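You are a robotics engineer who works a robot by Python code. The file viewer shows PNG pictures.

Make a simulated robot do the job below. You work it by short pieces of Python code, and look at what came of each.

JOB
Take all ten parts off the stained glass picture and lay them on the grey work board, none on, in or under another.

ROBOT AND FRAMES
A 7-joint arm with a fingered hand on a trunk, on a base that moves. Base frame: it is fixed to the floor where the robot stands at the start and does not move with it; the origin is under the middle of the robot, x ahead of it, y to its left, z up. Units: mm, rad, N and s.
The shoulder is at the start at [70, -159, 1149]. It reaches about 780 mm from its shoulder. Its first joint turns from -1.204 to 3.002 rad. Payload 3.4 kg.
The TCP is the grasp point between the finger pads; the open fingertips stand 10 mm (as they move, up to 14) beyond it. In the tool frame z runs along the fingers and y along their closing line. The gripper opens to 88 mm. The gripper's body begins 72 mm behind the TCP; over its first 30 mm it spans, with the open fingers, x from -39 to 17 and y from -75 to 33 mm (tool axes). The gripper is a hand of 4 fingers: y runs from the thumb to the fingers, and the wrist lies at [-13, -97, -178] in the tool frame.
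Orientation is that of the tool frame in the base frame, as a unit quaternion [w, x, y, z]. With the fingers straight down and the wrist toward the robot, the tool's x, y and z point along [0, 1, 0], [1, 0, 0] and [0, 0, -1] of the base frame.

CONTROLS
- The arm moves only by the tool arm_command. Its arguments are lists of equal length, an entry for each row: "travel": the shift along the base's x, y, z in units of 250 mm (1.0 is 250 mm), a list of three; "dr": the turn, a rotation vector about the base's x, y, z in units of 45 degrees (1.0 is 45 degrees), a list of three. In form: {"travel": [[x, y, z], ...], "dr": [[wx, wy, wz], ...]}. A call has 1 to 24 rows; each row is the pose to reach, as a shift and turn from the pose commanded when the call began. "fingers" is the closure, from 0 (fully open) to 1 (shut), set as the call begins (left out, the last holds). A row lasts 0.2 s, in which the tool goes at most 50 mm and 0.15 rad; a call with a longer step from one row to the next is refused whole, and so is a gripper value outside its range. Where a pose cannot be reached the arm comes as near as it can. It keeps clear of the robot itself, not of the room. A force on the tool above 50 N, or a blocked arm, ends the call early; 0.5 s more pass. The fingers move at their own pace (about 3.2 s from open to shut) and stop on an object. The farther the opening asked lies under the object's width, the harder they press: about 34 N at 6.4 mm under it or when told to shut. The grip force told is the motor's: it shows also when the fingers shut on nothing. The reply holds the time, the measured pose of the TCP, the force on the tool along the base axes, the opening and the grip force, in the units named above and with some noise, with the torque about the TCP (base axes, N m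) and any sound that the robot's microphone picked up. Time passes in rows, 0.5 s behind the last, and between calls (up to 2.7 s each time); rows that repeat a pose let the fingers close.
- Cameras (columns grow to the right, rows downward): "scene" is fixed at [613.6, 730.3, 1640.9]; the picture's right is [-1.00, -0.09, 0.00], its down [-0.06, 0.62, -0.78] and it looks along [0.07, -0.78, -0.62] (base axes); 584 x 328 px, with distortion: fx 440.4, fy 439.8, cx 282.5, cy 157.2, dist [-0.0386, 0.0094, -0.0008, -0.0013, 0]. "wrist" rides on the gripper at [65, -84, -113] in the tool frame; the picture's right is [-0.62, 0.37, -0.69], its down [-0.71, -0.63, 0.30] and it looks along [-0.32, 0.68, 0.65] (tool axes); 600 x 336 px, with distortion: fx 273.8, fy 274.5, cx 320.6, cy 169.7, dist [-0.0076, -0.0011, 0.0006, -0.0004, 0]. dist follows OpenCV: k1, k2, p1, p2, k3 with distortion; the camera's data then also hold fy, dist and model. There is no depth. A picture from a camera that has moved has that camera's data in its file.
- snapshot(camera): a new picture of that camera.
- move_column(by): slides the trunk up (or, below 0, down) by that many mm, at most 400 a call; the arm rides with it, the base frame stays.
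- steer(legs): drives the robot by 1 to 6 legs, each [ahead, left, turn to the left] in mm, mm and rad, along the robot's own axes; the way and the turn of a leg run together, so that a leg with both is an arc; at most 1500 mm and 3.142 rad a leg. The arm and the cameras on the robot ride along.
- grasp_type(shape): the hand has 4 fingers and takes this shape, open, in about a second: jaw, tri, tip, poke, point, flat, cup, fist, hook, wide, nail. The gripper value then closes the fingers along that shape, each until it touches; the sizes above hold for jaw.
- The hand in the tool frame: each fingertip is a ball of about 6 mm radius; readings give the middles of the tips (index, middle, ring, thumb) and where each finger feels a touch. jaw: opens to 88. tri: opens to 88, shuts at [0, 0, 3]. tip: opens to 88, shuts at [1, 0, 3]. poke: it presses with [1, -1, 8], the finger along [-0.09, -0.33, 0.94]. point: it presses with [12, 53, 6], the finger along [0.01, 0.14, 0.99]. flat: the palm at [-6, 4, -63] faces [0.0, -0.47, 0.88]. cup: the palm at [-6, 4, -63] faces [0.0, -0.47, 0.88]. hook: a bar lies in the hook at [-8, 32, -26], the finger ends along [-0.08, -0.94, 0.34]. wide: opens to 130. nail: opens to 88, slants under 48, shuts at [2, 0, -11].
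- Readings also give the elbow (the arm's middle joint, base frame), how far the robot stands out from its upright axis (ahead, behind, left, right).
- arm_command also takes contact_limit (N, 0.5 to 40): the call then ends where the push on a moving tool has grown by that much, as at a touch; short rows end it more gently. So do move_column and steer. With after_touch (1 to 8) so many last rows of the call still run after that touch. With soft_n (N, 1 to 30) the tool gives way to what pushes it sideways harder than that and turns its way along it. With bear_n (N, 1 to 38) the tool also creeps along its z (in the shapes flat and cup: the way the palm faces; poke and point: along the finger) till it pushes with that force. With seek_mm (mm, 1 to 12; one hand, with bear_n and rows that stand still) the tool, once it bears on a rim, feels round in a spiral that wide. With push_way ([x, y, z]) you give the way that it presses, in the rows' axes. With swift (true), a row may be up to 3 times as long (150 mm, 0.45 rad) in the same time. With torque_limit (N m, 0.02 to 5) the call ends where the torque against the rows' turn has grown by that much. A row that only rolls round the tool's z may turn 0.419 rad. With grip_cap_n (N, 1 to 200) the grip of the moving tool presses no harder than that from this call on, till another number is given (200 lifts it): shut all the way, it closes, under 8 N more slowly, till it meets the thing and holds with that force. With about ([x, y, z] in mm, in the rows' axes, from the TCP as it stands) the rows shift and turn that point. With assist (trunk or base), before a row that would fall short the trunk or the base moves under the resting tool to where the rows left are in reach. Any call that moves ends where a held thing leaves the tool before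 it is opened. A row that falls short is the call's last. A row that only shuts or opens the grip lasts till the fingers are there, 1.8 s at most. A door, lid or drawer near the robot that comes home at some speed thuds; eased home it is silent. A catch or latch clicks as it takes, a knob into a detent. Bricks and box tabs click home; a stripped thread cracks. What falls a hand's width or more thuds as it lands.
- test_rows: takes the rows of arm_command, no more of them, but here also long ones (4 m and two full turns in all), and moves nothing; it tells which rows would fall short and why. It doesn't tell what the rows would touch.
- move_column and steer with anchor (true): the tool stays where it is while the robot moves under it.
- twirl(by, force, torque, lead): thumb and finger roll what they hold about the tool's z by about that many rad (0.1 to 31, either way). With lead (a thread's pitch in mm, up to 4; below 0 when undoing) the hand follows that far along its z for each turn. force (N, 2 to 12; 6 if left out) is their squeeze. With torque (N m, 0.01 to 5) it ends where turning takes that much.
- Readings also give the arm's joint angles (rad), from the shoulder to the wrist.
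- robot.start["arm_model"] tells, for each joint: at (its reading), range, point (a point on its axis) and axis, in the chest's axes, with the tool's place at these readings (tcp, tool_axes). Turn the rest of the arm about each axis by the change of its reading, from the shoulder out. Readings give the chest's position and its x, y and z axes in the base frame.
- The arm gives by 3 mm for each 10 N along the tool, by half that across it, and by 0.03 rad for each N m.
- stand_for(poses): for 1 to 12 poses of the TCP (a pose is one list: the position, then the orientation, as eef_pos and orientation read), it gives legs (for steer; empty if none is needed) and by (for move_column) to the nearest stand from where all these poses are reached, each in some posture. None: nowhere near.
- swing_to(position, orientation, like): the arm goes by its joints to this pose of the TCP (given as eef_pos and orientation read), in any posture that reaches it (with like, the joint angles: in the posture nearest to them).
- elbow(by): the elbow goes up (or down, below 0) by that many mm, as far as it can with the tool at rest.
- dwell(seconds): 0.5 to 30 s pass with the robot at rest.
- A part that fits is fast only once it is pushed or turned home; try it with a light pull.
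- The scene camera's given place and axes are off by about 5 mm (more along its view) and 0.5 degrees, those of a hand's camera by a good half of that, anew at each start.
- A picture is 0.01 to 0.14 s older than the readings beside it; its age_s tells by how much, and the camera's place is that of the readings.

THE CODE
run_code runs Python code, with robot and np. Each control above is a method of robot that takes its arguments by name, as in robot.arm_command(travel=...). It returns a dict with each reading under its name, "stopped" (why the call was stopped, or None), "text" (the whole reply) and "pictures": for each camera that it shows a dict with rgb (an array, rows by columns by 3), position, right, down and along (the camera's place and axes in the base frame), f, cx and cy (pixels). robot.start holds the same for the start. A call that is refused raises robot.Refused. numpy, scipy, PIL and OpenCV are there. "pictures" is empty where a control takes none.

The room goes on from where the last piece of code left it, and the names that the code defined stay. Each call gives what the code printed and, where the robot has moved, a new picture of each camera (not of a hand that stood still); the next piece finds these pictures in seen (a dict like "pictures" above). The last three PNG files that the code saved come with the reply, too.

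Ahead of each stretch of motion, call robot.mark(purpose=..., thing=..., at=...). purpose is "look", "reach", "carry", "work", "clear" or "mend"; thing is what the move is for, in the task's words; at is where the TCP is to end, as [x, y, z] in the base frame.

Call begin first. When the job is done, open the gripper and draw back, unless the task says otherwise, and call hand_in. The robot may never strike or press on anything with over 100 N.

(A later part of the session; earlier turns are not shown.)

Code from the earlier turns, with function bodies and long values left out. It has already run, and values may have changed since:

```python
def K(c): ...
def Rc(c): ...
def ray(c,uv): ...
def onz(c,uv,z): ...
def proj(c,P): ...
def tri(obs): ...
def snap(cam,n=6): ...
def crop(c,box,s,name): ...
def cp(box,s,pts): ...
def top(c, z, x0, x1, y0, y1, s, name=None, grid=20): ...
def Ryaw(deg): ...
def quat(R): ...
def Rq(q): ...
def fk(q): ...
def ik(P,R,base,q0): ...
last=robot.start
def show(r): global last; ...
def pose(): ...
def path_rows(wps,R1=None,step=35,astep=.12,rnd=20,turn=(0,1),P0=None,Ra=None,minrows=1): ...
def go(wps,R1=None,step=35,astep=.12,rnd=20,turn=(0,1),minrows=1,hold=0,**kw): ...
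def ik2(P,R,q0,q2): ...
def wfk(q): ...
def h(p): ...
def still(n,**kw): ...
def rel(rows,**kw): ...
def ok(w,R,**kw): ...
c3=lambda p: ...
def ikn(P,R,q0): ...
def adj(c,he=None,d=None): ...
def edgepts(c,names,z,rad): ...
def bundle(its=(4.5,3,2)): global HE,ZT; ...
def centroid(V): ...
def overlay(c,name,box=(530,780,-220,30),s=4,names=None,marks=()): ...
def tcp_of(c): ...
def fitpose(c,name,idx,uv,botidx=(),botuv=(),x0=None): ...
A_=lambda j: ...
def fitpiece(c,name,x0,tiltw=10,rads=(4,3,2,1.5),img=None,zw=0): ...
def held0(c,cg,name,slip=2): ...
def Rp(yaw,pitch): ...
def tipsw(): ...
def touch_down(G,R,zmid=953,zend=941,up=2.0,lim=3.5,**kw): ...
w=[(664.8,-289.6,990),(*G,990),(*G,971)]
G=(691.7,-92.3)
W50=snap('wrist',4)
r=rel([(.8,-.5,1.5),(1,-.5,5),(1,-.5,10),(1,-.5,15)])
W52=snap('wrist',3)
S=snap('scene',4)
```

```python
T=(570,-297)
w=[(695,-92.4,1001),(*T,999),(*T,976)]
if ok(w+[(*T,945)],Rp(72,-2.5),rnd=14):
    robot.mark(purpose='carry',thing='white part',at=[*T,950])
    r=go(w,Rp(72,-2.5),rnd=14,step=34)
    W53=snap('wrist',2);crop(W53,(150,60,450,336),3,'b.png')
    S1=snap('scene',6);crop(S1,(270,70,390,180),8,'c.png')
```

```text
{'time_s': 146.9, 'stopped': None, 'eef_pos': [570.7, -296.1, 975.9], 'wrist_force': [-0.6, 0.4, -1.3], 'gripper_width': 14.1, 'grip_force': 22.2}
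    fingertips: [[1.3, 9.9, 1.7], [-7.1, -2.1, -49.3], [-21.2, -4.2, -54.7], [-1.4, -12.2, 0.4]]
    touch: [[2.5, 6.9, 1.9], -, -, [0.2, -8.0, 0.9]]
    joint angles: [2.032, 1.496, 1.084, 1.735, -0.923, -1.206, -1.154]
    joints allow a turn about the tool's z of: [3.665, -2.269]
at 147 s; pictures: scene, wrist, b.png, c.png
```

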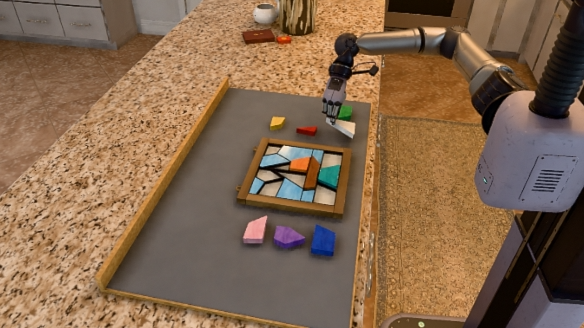

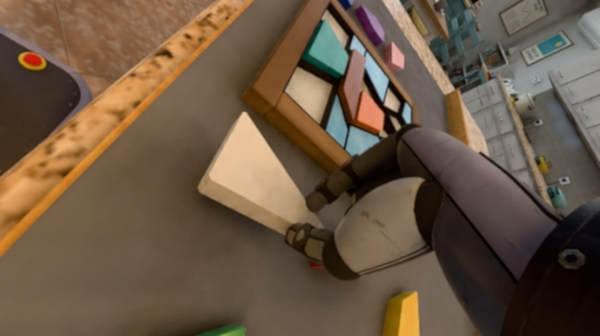

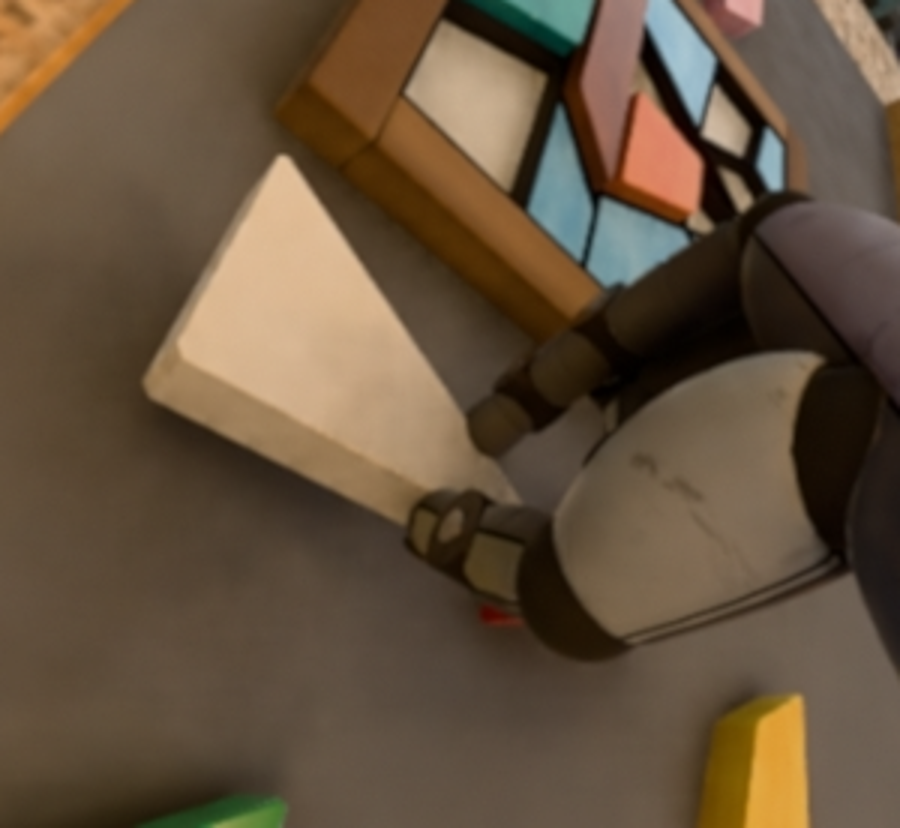

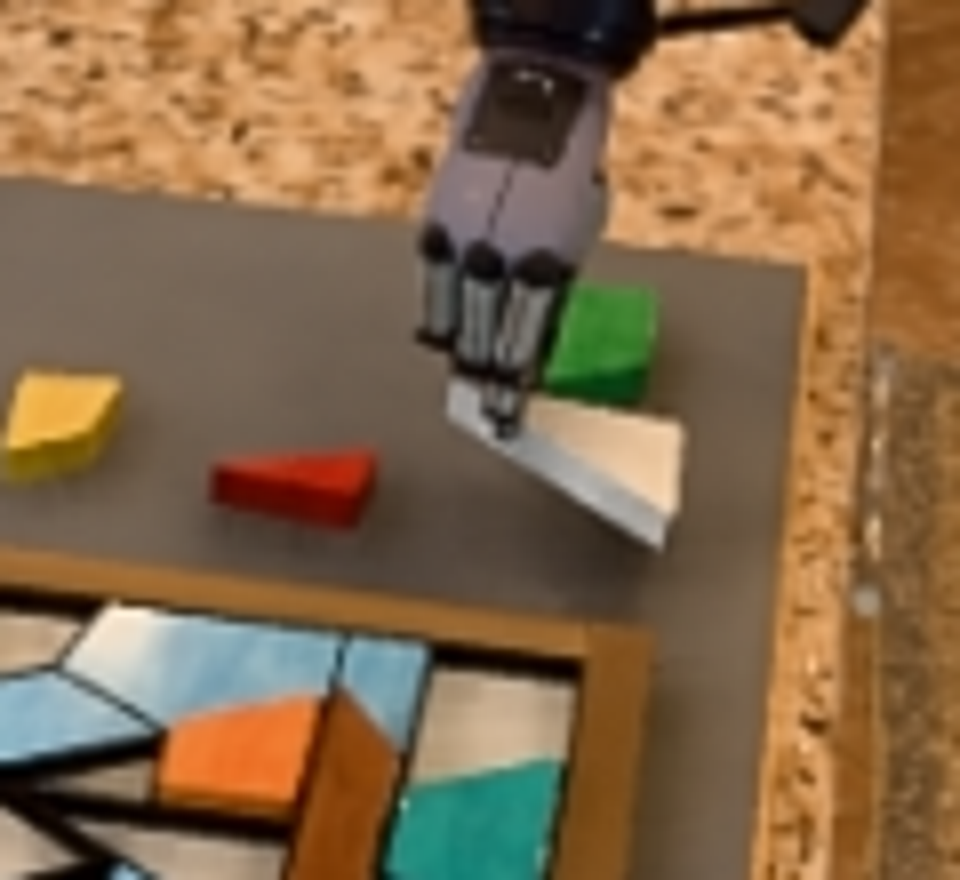

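```python
r=go([(*T,961)],Rp(72,-2.5),step=15)
r=go([(*T,943)],Rp(72,-2.5),step=4.5,contact_limit=4)
W54=snap('wrist',2);crop(W54,(150,60,450,336),3,'c.png')
G=(581,-88)
w=[(*T,990),(*G,990),(*G,971)]
if r['eef_pos'][2]<952 and ok(w+[(*G,952)],Rp(87.4,0),rnd=18,turn=(.15,.85)):
    robot.mark(purpose='clear',thing='white part',at=[*T,975])
    still(1,fingers=0.68)
    go([(*T,972)],Rp(72,-2.5))
    robot.mark(purpose='reach',thing='teal part',at=[*G,956])
    go(w,Rp(87.4,0),rnd=18,turn=(.05,.85),hold=1,fingers=0.17)
    tipsw()
    W55=snap('wrist',6)
    crop(W55,(150,60,450,336),3,'a.png')
    p,R=pose();overlay(adj(W55),'b.png',(520,660,-160,-20),7,['teal','brown'],np.array(last['fingertips'])[[0,3]]@R.T+p)
```

```text
{'time_s': 147.9, 'stopped': None, 'eef_pos': [569.5, -296.7, 962.1], 'wrist_force': [0.9, 0.2, -0.1], 'gripper_width': 13.9, 'grip_force': 22.3}
    fingertips: [[1.4, 9.4, 2.2], [-7.1, -2.1, -49.3], [-21.2, -4.2, -54.7], [-1.4, -12.2, 0.4]]
    touch: [[1.9, 7.0, 1.8], -, -, [0.0, -8.1, 2.0]]
    joint angles: [2.009, 1.489, 1.061, 1.726, -0.918, -1.178, -1.182]
    joints allow a turn about the tool's z of: [3.665, -2.269]
{'time_s': 149.8, 'stopped': "stopped in row 6: the force on the tool changed by as much as was asked; the commanded pose now lies on the row's line, as far along as the tool got", 'eef_pos': [570.0, -297.3, 946.4], 'wrist_force': [0.0, -0.4, 1.2], 'gripper_width': 14.4, 'grip_force': 21.8}
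    fingertips: [[1.4, 9.4, 2.2], [-7.1, -2.1, -49.3], [-21.2, -4.2, -54.7], [-0.3, -12.0, 0.6]]
    touch: [[2.0, 6.8, 2.0], -, -, [-0.6, -9.0, 1.2]]
    joint angles: [1.986, 1.489, 1.038, 1.721, -0.911, -1.14, -1.22]
    joints allow a turn about the tool's z of: [3.491, -2.269]
    stopped in row 6: the force on the tool changed by as much as was asked; the commanded pose now lies on the row's line, as far along as the tool got
{'time_s': 151.3, 'stopped': None, 'eef_pos': [570.1, -297.3, 946.3], 'wrist_force': [-1.0, -0.5, -0.2], 'gripper_width': 27.2, 'grip_force': 0.0}
    mean force: [-0.03, -0.14, 0.36]
    fingertips: [[-0.2, 20.3, 2.9], [-6.8, -3.0, -40.2], [-20.3, -6.8, -46.9], [-0.4, -21.8, 3.1]]
    joint angles: [1.986, 1.489, 1.038, 1.721, -0.911, -1.138, -1.22]
    joints allow a turn about the tool's z of: [3.491, -2.269]
{'time_s': 152.0, 'stopped': None, 'eef_pos': [569.4, -297.1, 972.7], 'wrist_force': [0.0, 0.9, -0.1], 'gripper_width': 26.8, 'grip_force': 0.0}
    fingertips: [[-0.2, 20.3, 2.9], [-6.9, -2.6, -38.6], [-20.3, -6.8, -46.9], [-0.4, -21.8, 3.1]]
    joint angles: [2.037, 1.499, 1.068, 1.735, -0.922, -1.201, -1.164]
    joints allow a turn about the tool's z of: [3.665, -2.269]
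{'time_s': 154.3, 'stopped': None, 'eef_pos': [580.5, -91.1, 971.0], 'wrist_force': [-0.1, 0.3, -0.1], 'gripper_width': 75.0, 'grip_force': 0.1}
    fingertips: [[-0.1, 43.0, 4.4], [-6.9, -2.6, -38.6], [-20.3, -6.8, -46.9], [0.8, -43.0, 3.1]]
    joint angles: [1.97, 1.002, 1.084, 1.915, -0.925, -0.899, -0.892]
    joints allow a turn about the tool's z of: [4.363, -2.618]
tips [[582.9, -48.2, 966.4], [577.4, -134.0, 968.1]]
at 154 s; pictures: scene, wrist, c.png, a.png, b.png
```

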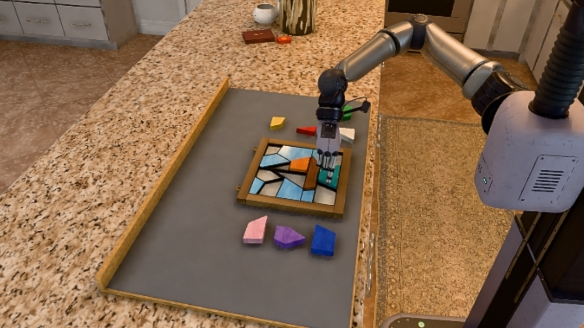

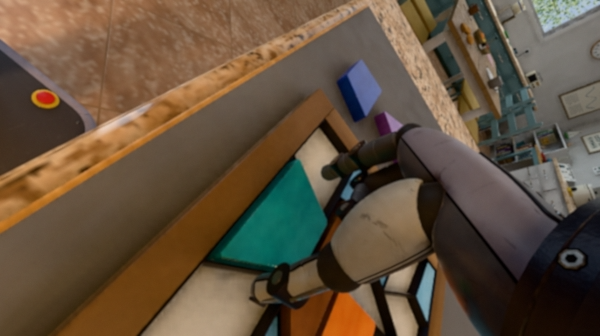

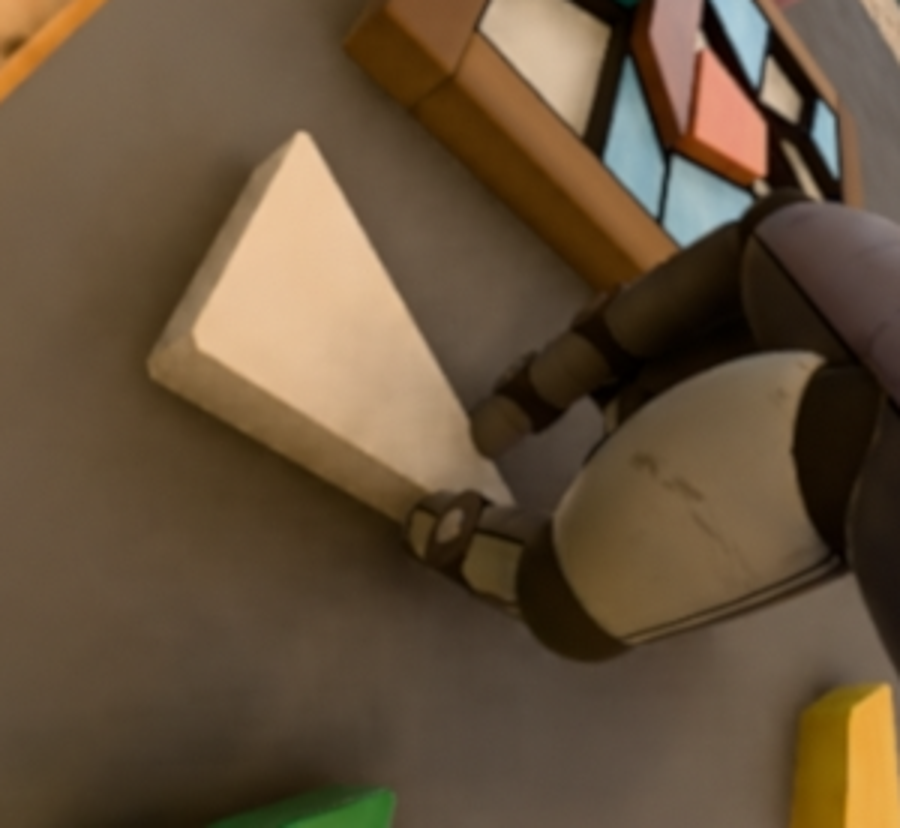

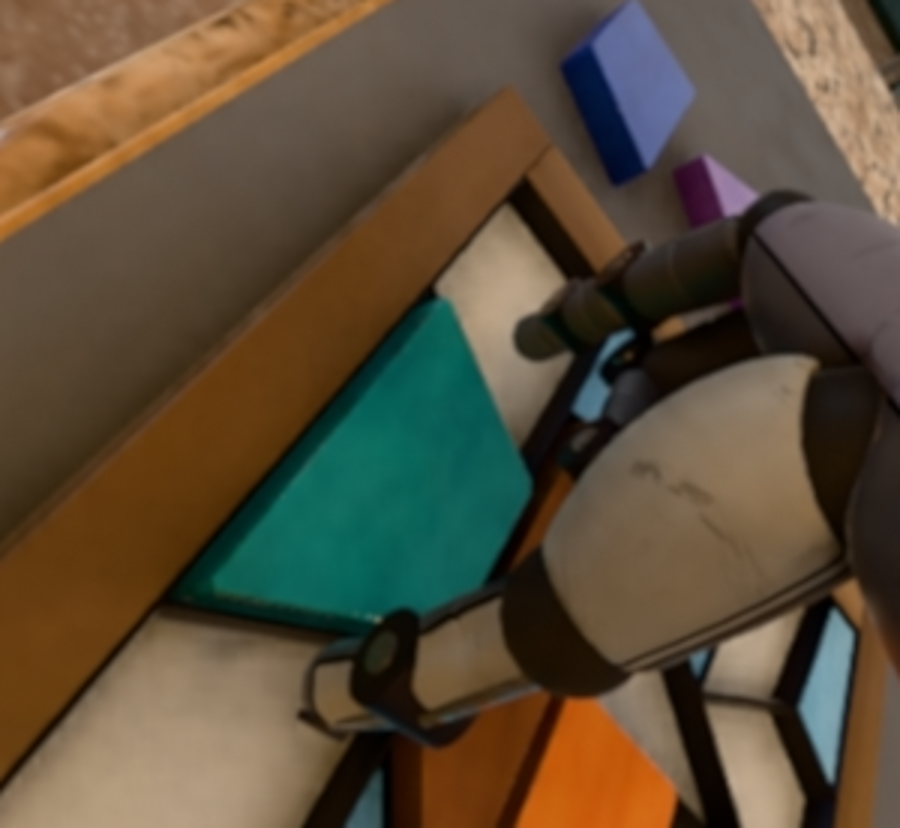

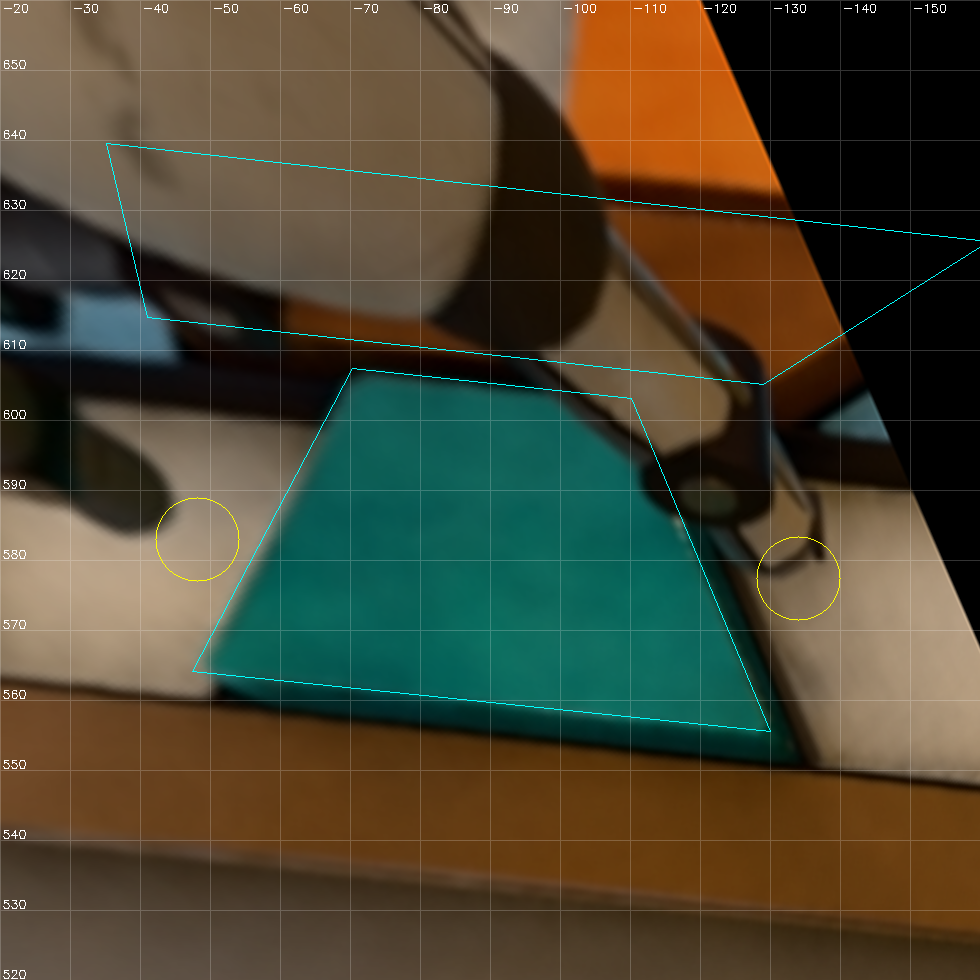

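```python
G=(581,-88.5)
r=touch_down(G,Rp(87.4,-1),zmid=966,zend=956.5,up=0,lim=4)
if r['eef_pos'][2]<958.5:
    r=still(5,fingers=1,grip_cap_n=16);tipsw()
    W56=snap('wrist',3);crop(W56,(150,60,450,336),3,'a.png')
    F=np.array(r['wrist_force'])
    if 52<r['gripper_width']<64 and np.linalg.norm(F[:2])<5:
        robot.mark(purpose='carry',thing='teal part',at=[*G,970])
        d=F[:2]*.2
        r=rel([(*d,1.5),(*d,5),(*d,10),(*d,14)])
        W57=snap('wrist',3);crop(W57,(150,60,450,336),3,'b.png')
        S=snap('scene',4);crop(S,(260,120,380,220),8,'c.png')
```

```text
{'time_s': 155.9, 'stopped': None, 'eef_pos': [580.7, -85.0, 956.9], 'wrist_force': [-0.6, -0.5, 0.0], 'gripper_width': 75.0, 'grip_force': 0.0}
    fingertips: [[-0.1, 43.0, 4.4], [-6.9, -2.6, -38.6], [-20.3, -6.8, -46.9], [0.8, -43.0, 3.1]]
    joint angles: [1.929, 0.991, 1.08, 1.901, -0.911, -0.864, -0.935]
    joints allow a turn about the tool's z of: [4.363, -2.618]
tips [[582.7, -42.0, 953.2], [578.0, -127.9, 953.1]]
{'time_s': 158.3, 'stopped': None, 'eef_pos': [579.7, -85.6, 957.5], 'wrist_force': [0.5, -1.3, 3.1], 'gripper_width': 56.3, 'grip_force': 13.1}
    mean force: [0.04, -0.47, 1.14]
    fingertips: [[0.2, 31.0, 2.8], [-7.2, -2.0, -45.5], [-21.0, -3.8, -51.4], [-1.1, -38.7, 2.3]]
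    touch: [[0.6, 27.8, 4.4], -, -, [0.8, -35.2, 2.7]]
    joint angles: [1.929, 0.991, 1.08, 1.897, -0.909, -0.866, -0.937]
    joints allow a turn about the tool's z of: [4.363, -2.618]
tips [[580.9, -54.6, 955.2], [579.1, -124.3, 954.6]]
{'time_s': 159.6, 'stopped': None, 'eef_pos': [580.4, -86.9, 970.2], 'wrist_force': [0.2, -0.4, -1.1], 'gripper_width': 54.6, 'grip_force': 16.3}
    fingertips: [[-0.2, 30.3, 2.9], [-6.4, -2.1, -49.2], [-21.3, -4.2, -54.9], [0.7, -36.7, 1.5]]
    touch: [[0.4, 28.2, 3.1], -, -, [0.6, -34.3, 2.9]]
    joint angles: [1.958, 0.995, 1.089, 1.902, -0.895, -0.892, -0.923]
    joints allow a turn about the tool's z of: [4.363, -2.618]
at 160 s; pictures: scene, wrist, a.png, b.png, c.png
```

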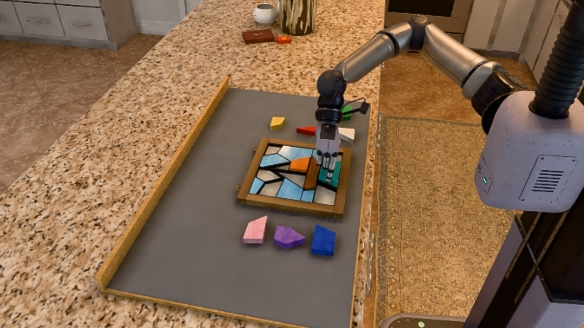

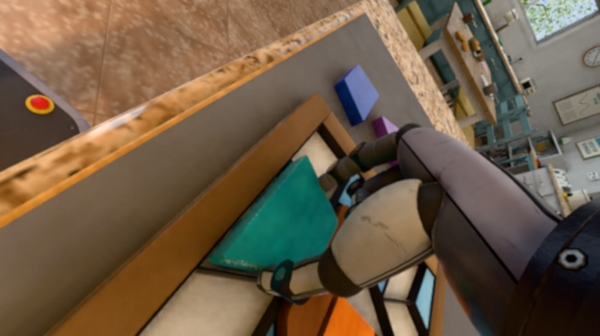

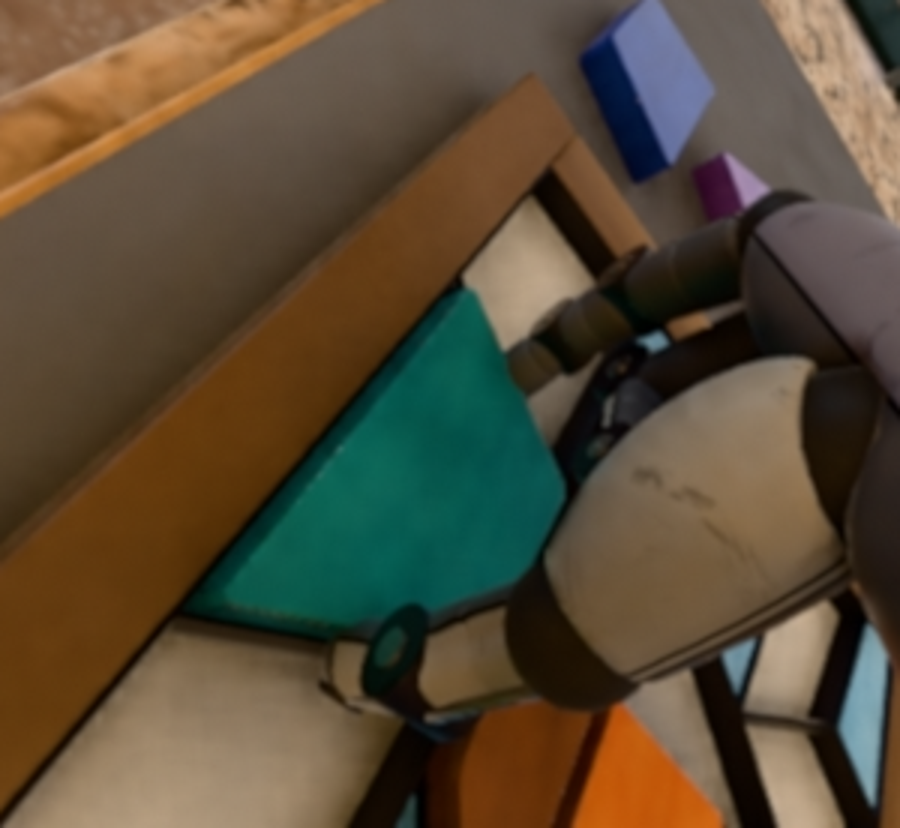

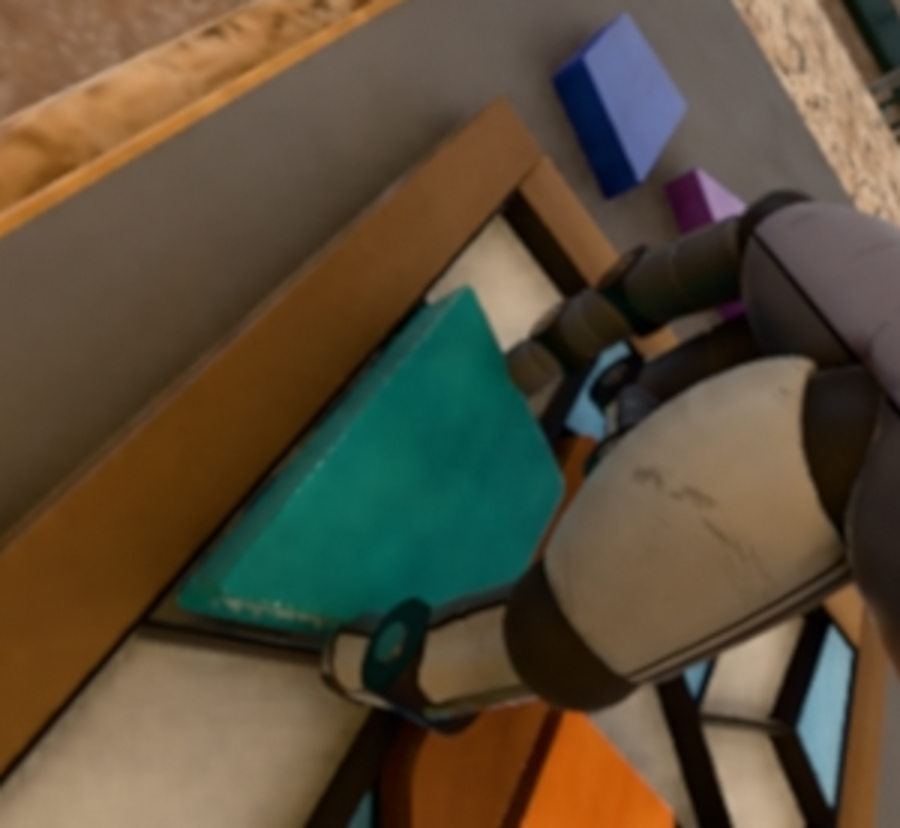

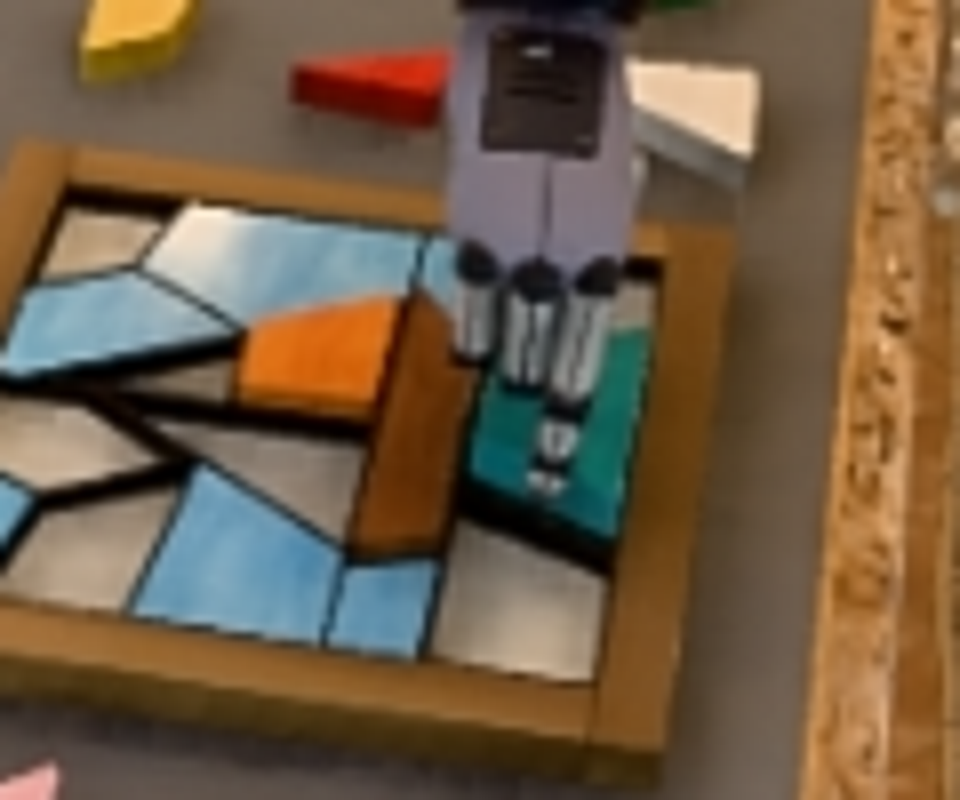

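```python
T=(598,212)
w=[(580.4,-86.9,988),(*T,987),(*T,958)]
if ok(w+[(*T,943)],Rp(84,-1),rnd=14):
    robot.mark(purpose='carry',thing='teal part',at=[*T,949])
    r=go(w,Rp(84,-1),rnd=14,step=36)
    if not r['stopped']:
        r=go([(*T,942)],Rp(84,-1),step=4,contact_limit=3.5)
    W58=snap('wrist',2);crop(W58,(0,0,600,336),2,'b.png')
    S1=snap('scene',6);crop(S1,(250,210,370,320),8,'c.png')
G=(622.5,-87)
print(ok([(*T,990),(*G,990),(*G,971)],Rp(-6.3,-1),rnd=18,turn=(.1,.9)),ok([(*T,990),(*G,990),(*G,955),(*G,990),(650,-400,990),(650,-400,945)],Rp(-6.3,-1),rnd=5,turn=(.05,.45)))
```

```text
{'time_s': 163.4, 'stopped': None, 'eef_pos': [601.7, 213.7, 957.0], 'wrist_force': [0.2, -0.5, -1.7], 'gripper_width': 54.6, 'grip_force': 16.0}
    fingertips: [[-0.2, 30.3, 2.9], [-6.4, -2.1, -49.2], [-21.3, -4.2, -54.9], [0.7, -36.7, 1.5]]
    touch: [[0.1, 28.8, 2.6], -, -, [1.6, -33.7, 3.4]]
    joint angles: [1.871, 0.026, 1.133, 1.388, -0.908, -0.59, -0.422]
    joints allow a turn about the tool's z of: [0.524, -1.047]
{'time_s': 165.2, 'stopped': "stopped in row 6: the force on the tool changed by as much as was asked; the commanded pose now lies on the row's line, as far along as the tool got", 'eef_pos': [597.3, 211.9, 948.7], 'wrist_force': [-0.1, 0.7, 0.8], 'gripper_width': 54.6, 'grip_force': 16.0}
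    fingertips: [[-1.3, 30.2, 3.3], [-6.4, -2.1, -49.2], [-21.3, -4.2, -54.9], [-1.3, -36.4, 2.5]]
    touch: [[0.5, 27.9, 3.1], -, -, [0.8, -33.9, 3.0]]
    joint angles: [1.85, 0.037, 1.136, 1.407, -0.949, -0.583, -0.389]
    joints allow a turn about the tool's z of: [0.524, -1.047]
    stopped in row 6: the force on the tool changed by as much as was asked; the commanded pose now lies on the row's line, as far along as the tool got
True True
at 165 s; pictures: scene, wrist, b.png, c.png
```

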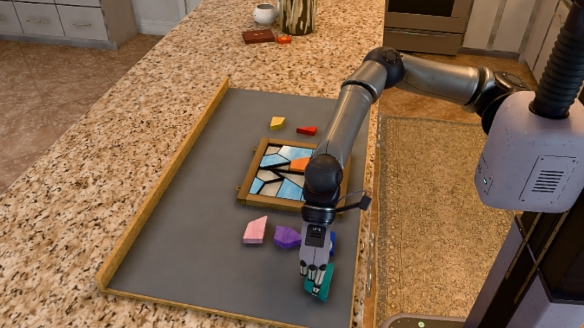

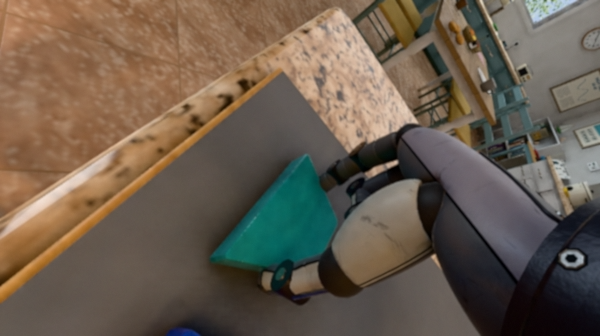

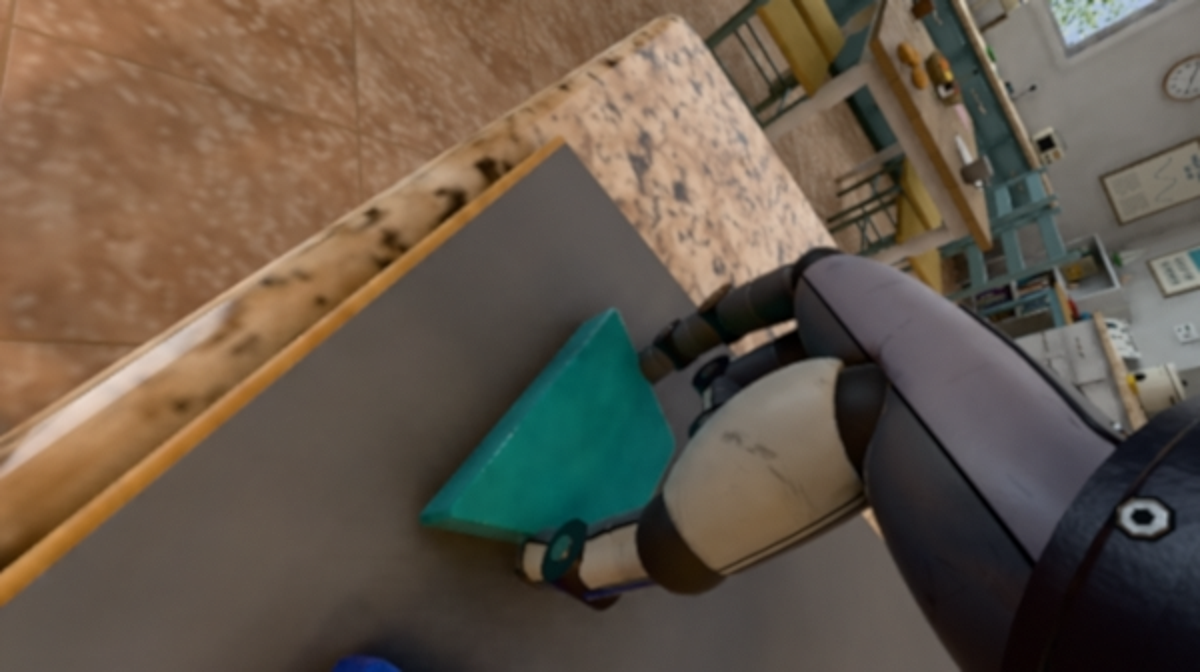

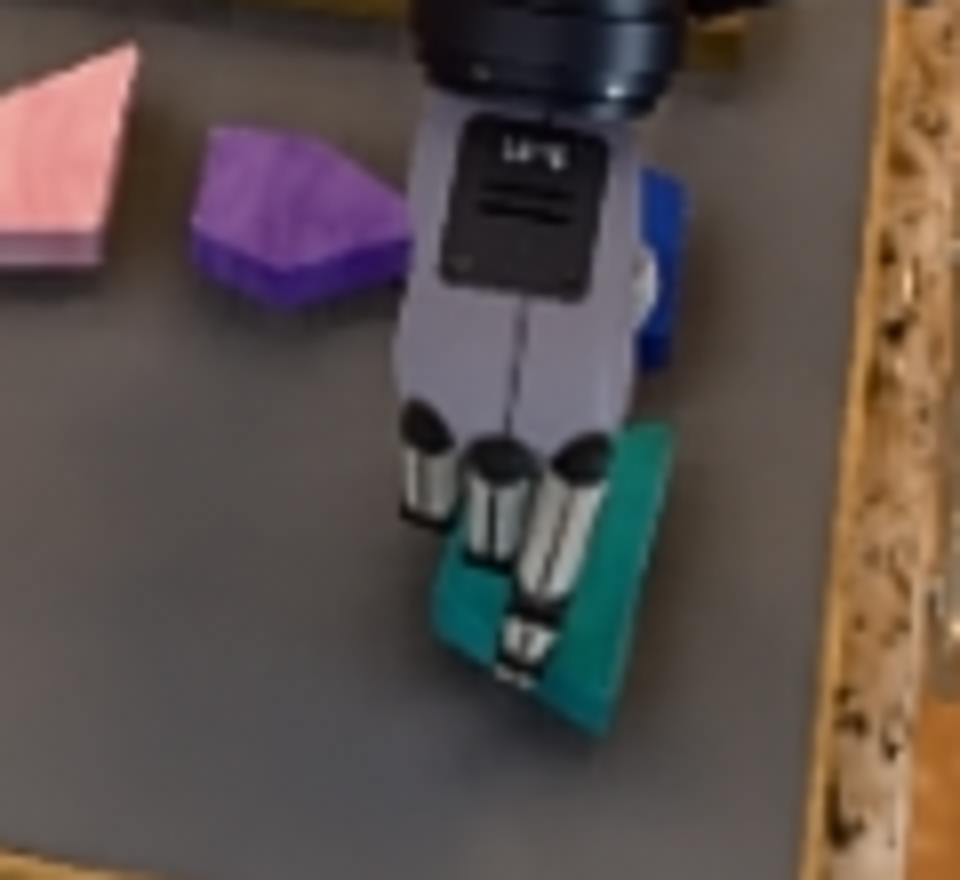

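```python
G=(621.8,-86)
robot.mark(purpose='clear',thing='teal part',at=[*T,972])
still(1,fingers=0.17)
go([(*T,972)],Rp(84,-1))
robot.mark(purpose='reach',thing='brown part',at=[*G,956])
w=[(*T,992),(*G,992),(*G,971)]
if ok(w,Rp(-6.3,-1),rnd=18,turn=(.03,.9)):
    go(w,Rp(-6.3,-1),rnd=18,turn=(.03,.9),hold=1,fingers=0.58)
    tipsw()
    W59=snap('wrist',6);print(tcp_of(W59)[0])
    crop(W59,(150,60,450,336),3,'a.png')
    p,R=pose();overlay(adj(W59),'b.png',(560,700,-160,-20),7,['orange','brown'],np.array(last['fingertips'])[[0,3]]@R.T+p)
```

```text
{'time_s': 166.8, 'stopped': None, 'eef_pos': [596.7, 212.1, 948.1], 'wrist_force': [-0.1, -0.8, 0.5], 'gripper_width': 72.3, 'grip_force': 0.0}
    mean force: [0.23, -0.02, 0.19]
    fingertips: [[-0.3, 42.3, 2.6], [-6.8, -4.0, -40.6], [-20.1, -6.0, -46.9], [0.2, -43.0, 1.6]]
    joint angles: [1.85, 0.035, 1.134, 1.403, -0.949, -0.583, -0.389]
    joints allow a turn about the tool's z of: [0.524, -1.047]
{'time_s': 167.6, 'stopped': None, 'eef_pos': [599.3, 212.2, 973.1], 'wrist_force': [0.8, 0.1, -0.6], 'gripper_width': 72.3, 'grip_force': 0.0}
    fingertips: [[-0.3, 42.3, 2.6], [-6.8, -4.0, -40.6], [-20.1, -6.0, -46.9], [0.2, -43.0, 1.6]]
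    joint angles: [1.894, 0.042, 1.159, 1.407, -0.927, -0.618, -0.386]
    joints allow a turn about the tool's z of: [0.524, -1.047]
{'time_s': 172.9, 'stopped': None, 'eef_pos': [620.4, -87.6, 969.3], 'wrist_force': [0.3, -0.3, 0.1], 'gripper_width': 36.0, 'grip_force': 0.1}
    fingertips: [[-0.4, 24.6, 3.4], [-6.9, -2.4, -38.7], [-20.9, -5.8, -46.2], [-0.5, -25.3, 1.8]]
    joint angles: [2.419, 0.532, 0.6, 2.18, -2.0, -0.84, 1.831]
    joints allow a turn about the tool's z of: [2.793, -0.698]
tips [[644.9, -90.6, 966.3], [595.2, -85.4, 967.1]]
[620.79259695 -87.39642891 969.29042933]
at 173 s; pictures: scene, wrist, a.png, b.png
```

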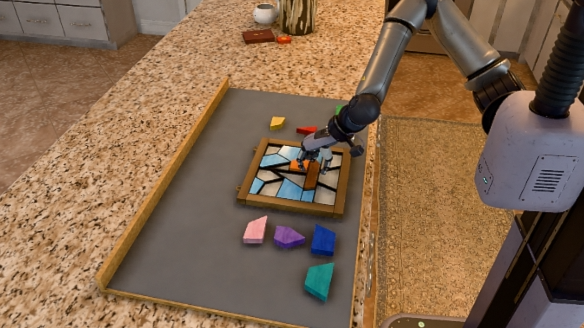

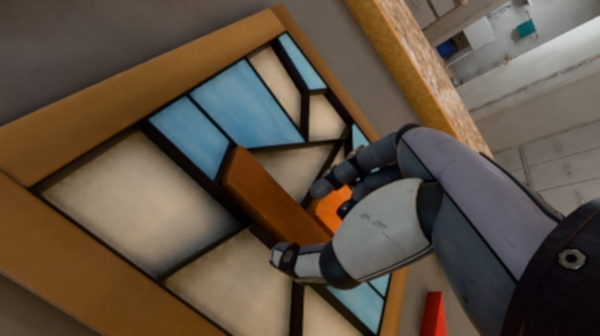

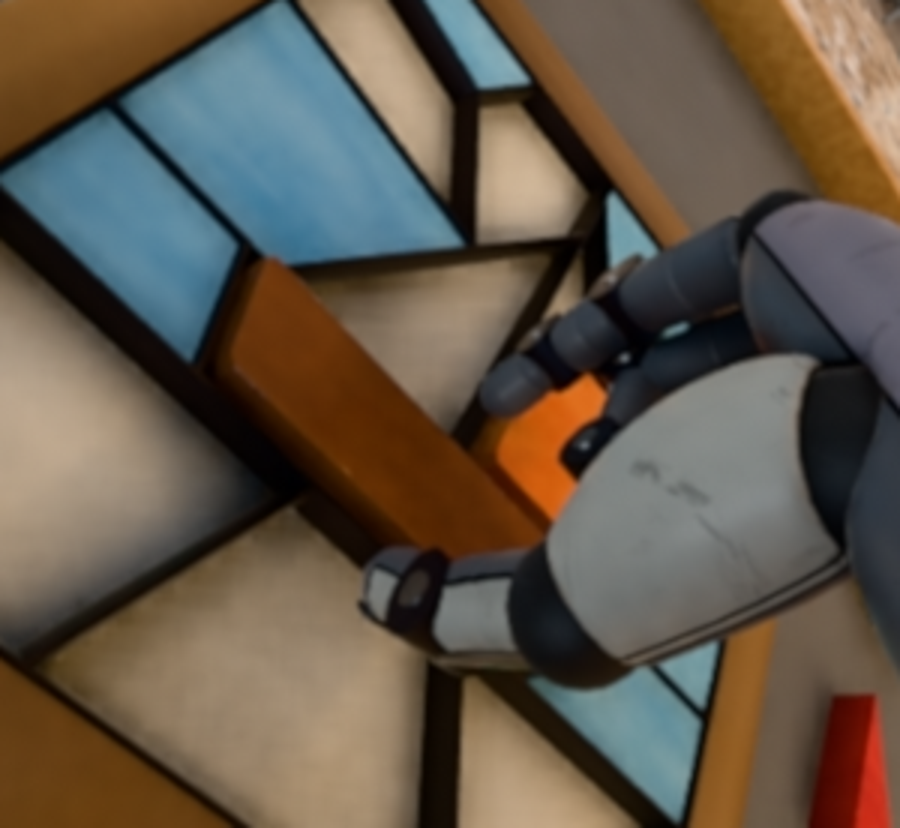

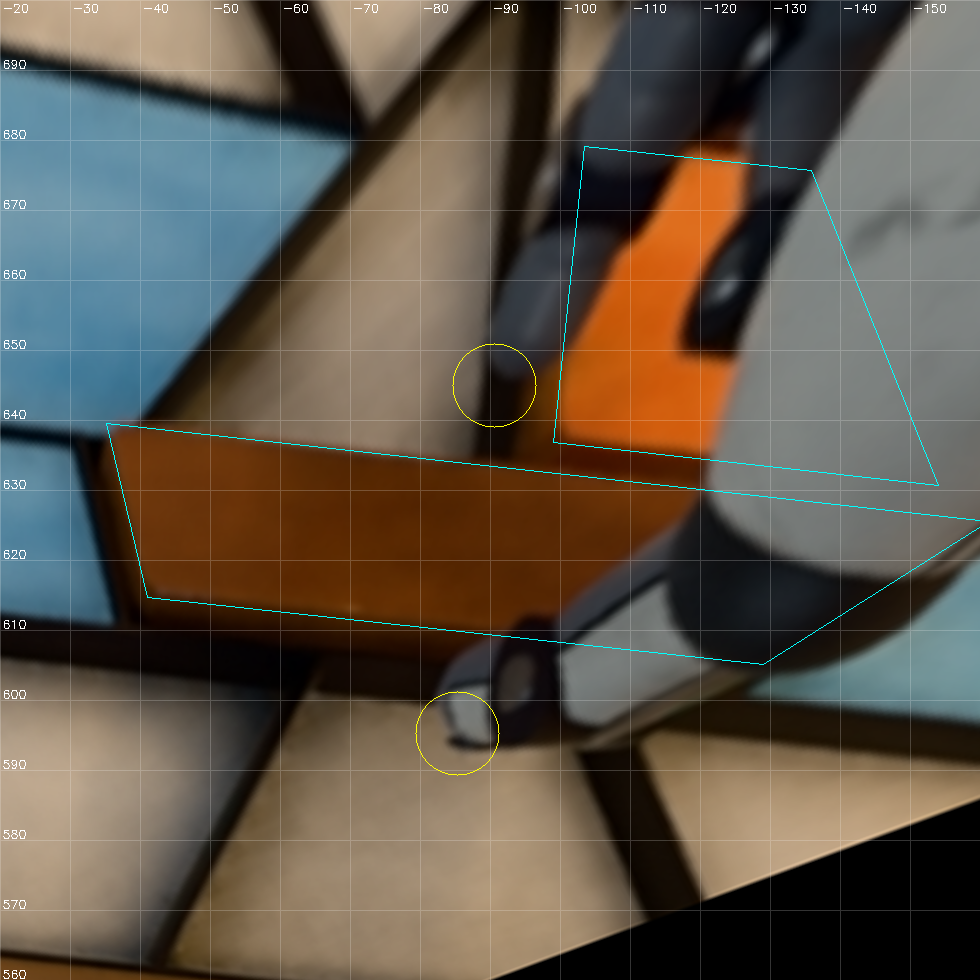

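```python
G=(621.4,-86.8)
r=touch_down(G,Rp(-6.3,-1),zmid=965,zend=955.3,up=0,lim=4)
if r['eef_pos'][2]<958:
    r=still(5,fingers=1,grip_cap_n=18);tipsw()
    W60=snap('wrist',3);crop(W60,(150,60,450,336),3,'a.png')
    F=np.array(r['wrist_force'])
    if 15<r['gripper_width']<25 and np.linalg.norm(F[:2])<5:
        robot.mark(purpose='carry',thing='brown part',at=[*G,970])
        d=F[:2]*.2
        r=rel([(*d,1.5),(*d,5),(*d,10),(*d,14)])
        W61=snap('wrist',3);crop(W61,(150,60,450,336),3,'b.png')
        S=snap('scene',4);crop(S,(260,120,380,220),8,'c.png')
```

```text
{'time_s': 174.4, 'stopped': None, 'eef_pos': [622.1, -85.3, 955.6], 'wrist_force': [-1.3, 0.2, 0.3], 'gripper_width': 36.0, 'grip_force': 0.1}
    fingertips: [[-0.4, 24.6, 3.4], [-6.9, -2.4, -38.7], [-20.9, -5.8, -46.2], [-0.5, -25.3, 1.8]]
    joint angles: [2.375, 0.51, 0.599, 2.166, -2.047, -0.845, 1.873]
    joints allow a turn about the tool's z of: [2.793, -0.698]
tips [[646.6, -88.4, 952.7], [596.9, -83.1, 953.3]]
{'time_s': 176.7, 'stopped': None, 'eef_pos': [620.6, -85.4, 956.9], 'wrist_force': [-1.2, 0.1, 4.0], 'gripper_width': 19.1, 'grip_force': 12.5}
    mean force: [-0.39, -0.11, 2.34]
    fingertips: [[-0.1, 15.4, 2.7], [-6.5, -2.9, -45.8], [-21.4, -5.2, -51.8], [0.1, -16.2, 2.9]]
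    touch: [[0.6, 12.1, 3.8], -, -, [-0.5, -13.3, 4.2]]
    joint angles: [2.379, 0.51, 0.6, 2.168, -2.044, -0.845, 1.871]
    joints allow a turn about the tool's z of: [2.793, -0.698]
tips [[636.0, -87.2, 954.5], [604.6, -83.6, 953.7]]
{'time_s': 178.1, 'stopped': None, 'eef_pos': [620.5, -86.5, 971.4], 'wrist_force': [-0.3, 0.1, -1.3], 'gripper_width': 17.2, 'grip_force': 17.9}
    fingertips: [[0.0, 14.3, 3.0], [-6.7, -2.8, -47.8], [-21.2, -2.8, -54.1], [0.9, -15.8, 2.3]]
    touch: [[-0.5, 11.6, 2.0], -, -, [0.4, -11.9, 2.0]]
    joint angles: [2.423, 0.52, 0.604, 2.175, -1.986, -0.843, 1.826]
    joints allow a turn about the tool's z of: [2.793, -0.698]
at 178 s; pictures: scene, wrist, a.png, b.png, c.png
```

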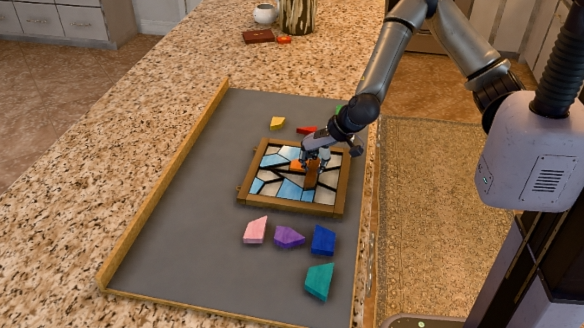

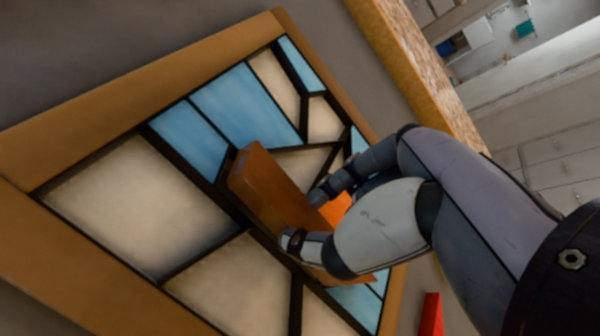

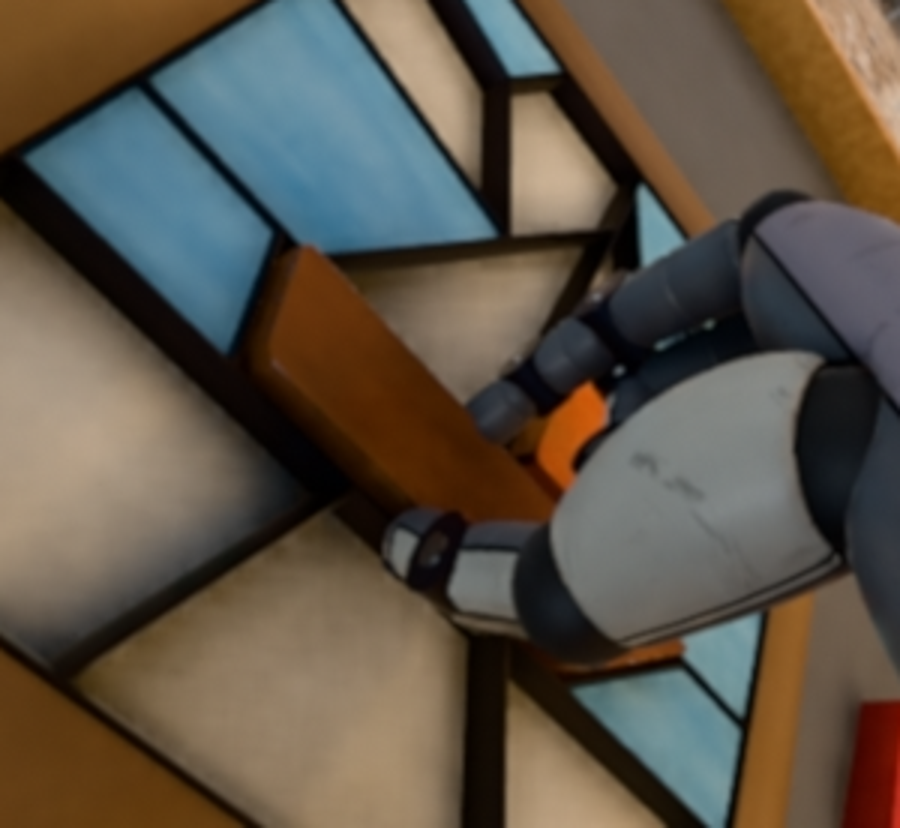

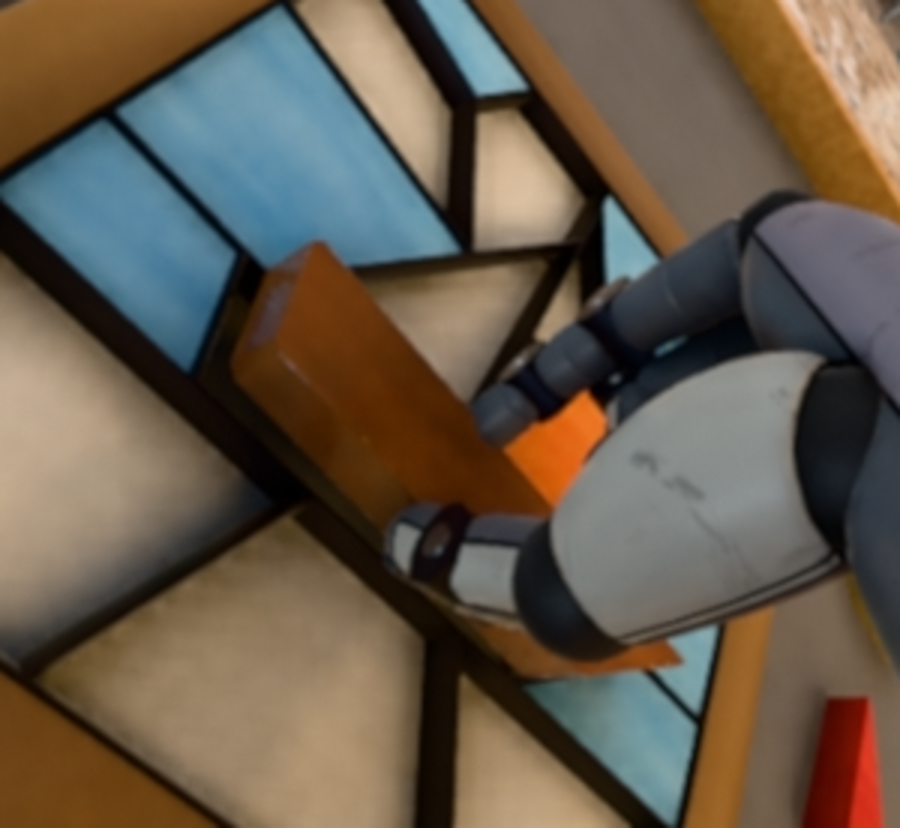

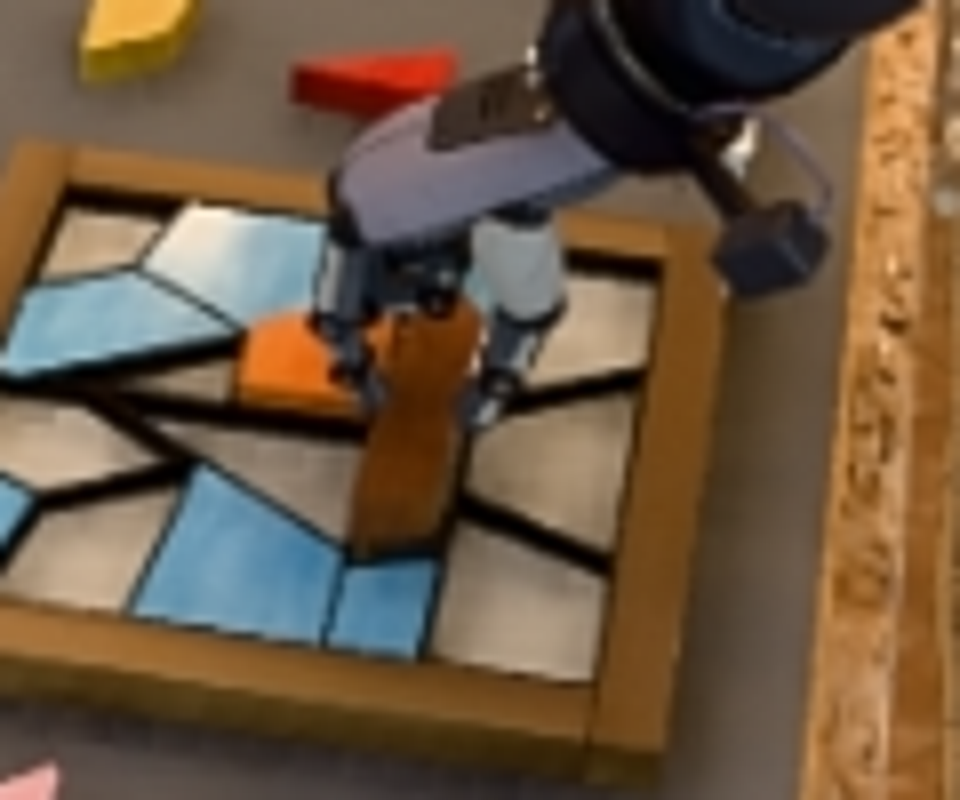

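```python
T=(635,-385)
w=[(620.5,-86.5,990),(*T,989),(*T,960)]
if ok(w+[(*T,943)],Rp(-6.3,-1),rnd=14):
    robot.mark(purpose='carry',thing='brown part',at=[*T,949])
    r=go(w,Rp(-6.3,-1),rnd=14,step=36)
    if not r['stopped']:
        r=go([(*T,942)],Rp(-6.3,-1),step=4,contact_limit=3.5)
    W62=snap('wrist',2);crop(W62,(0,0,600,336),2,'b.png')
    S1=snap('scene',6);crop(S1,(250,70,370,180),8,'c.png')
```

```text
{'time_s': 181.4, 'stopped': None, 'eef_pos': [634.9, -385.0, 959.2], 'wrist_force': [-0.5, 0.2, -1.4], 'gripper_width': 17.2, 'grip_force': 18.0}
    fingertips: [[0.0, 14.3, 3.0], [-6.7, -2.8, -47.8], [-21.2, -2.8, -54.1], [0.9, -15.8, 2.3]]
    touch: [[0.2, 11.4, 3.2], -, -, [0.7, -12.2, 1.8]]
    joint angles: [2.894, 1.183, -0.084, 1.831, -1.672, -0.559, 0.614]
    joints allow a turn about the tool's z of: [3.142, -2.443]
{'time_s': 183.0, 'stopped': "stopped in row 6: the force on the tool changed by as much as was asked; the commanded pose now lies on the row's line, as far along as the tool got", 'eef_pos': [634.7, -382.7, 948.6], 'wrist_force': [-0.2, -0.6, 0.1], 'gripper_width': 17.7, 'grip_force': 17.9}
    fingertips: [[0.0, 14.3, 3.0], [-6.7, -2.8, -47.8], [-21.2, -2.8, -54.1], [0.9, -15.8, 2.3]]
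    touch: [[-0.3, 12.4, 3.2], -, -, [0.5, -11.4, 2.1]]
    joint angles: [2.859, 1.199, -0.065, 1.827, -1.71, -0.55, 0.641]
    joints allow a turn about the tool's z of: [3.142, 0.0]
    stopped in row 6: the force on the tool changed by as much as was asked; the commanded pose now lies on the row's line, as far along as the tool got
at 183 s; pictures: scene, wrist, b.png, c.png
```

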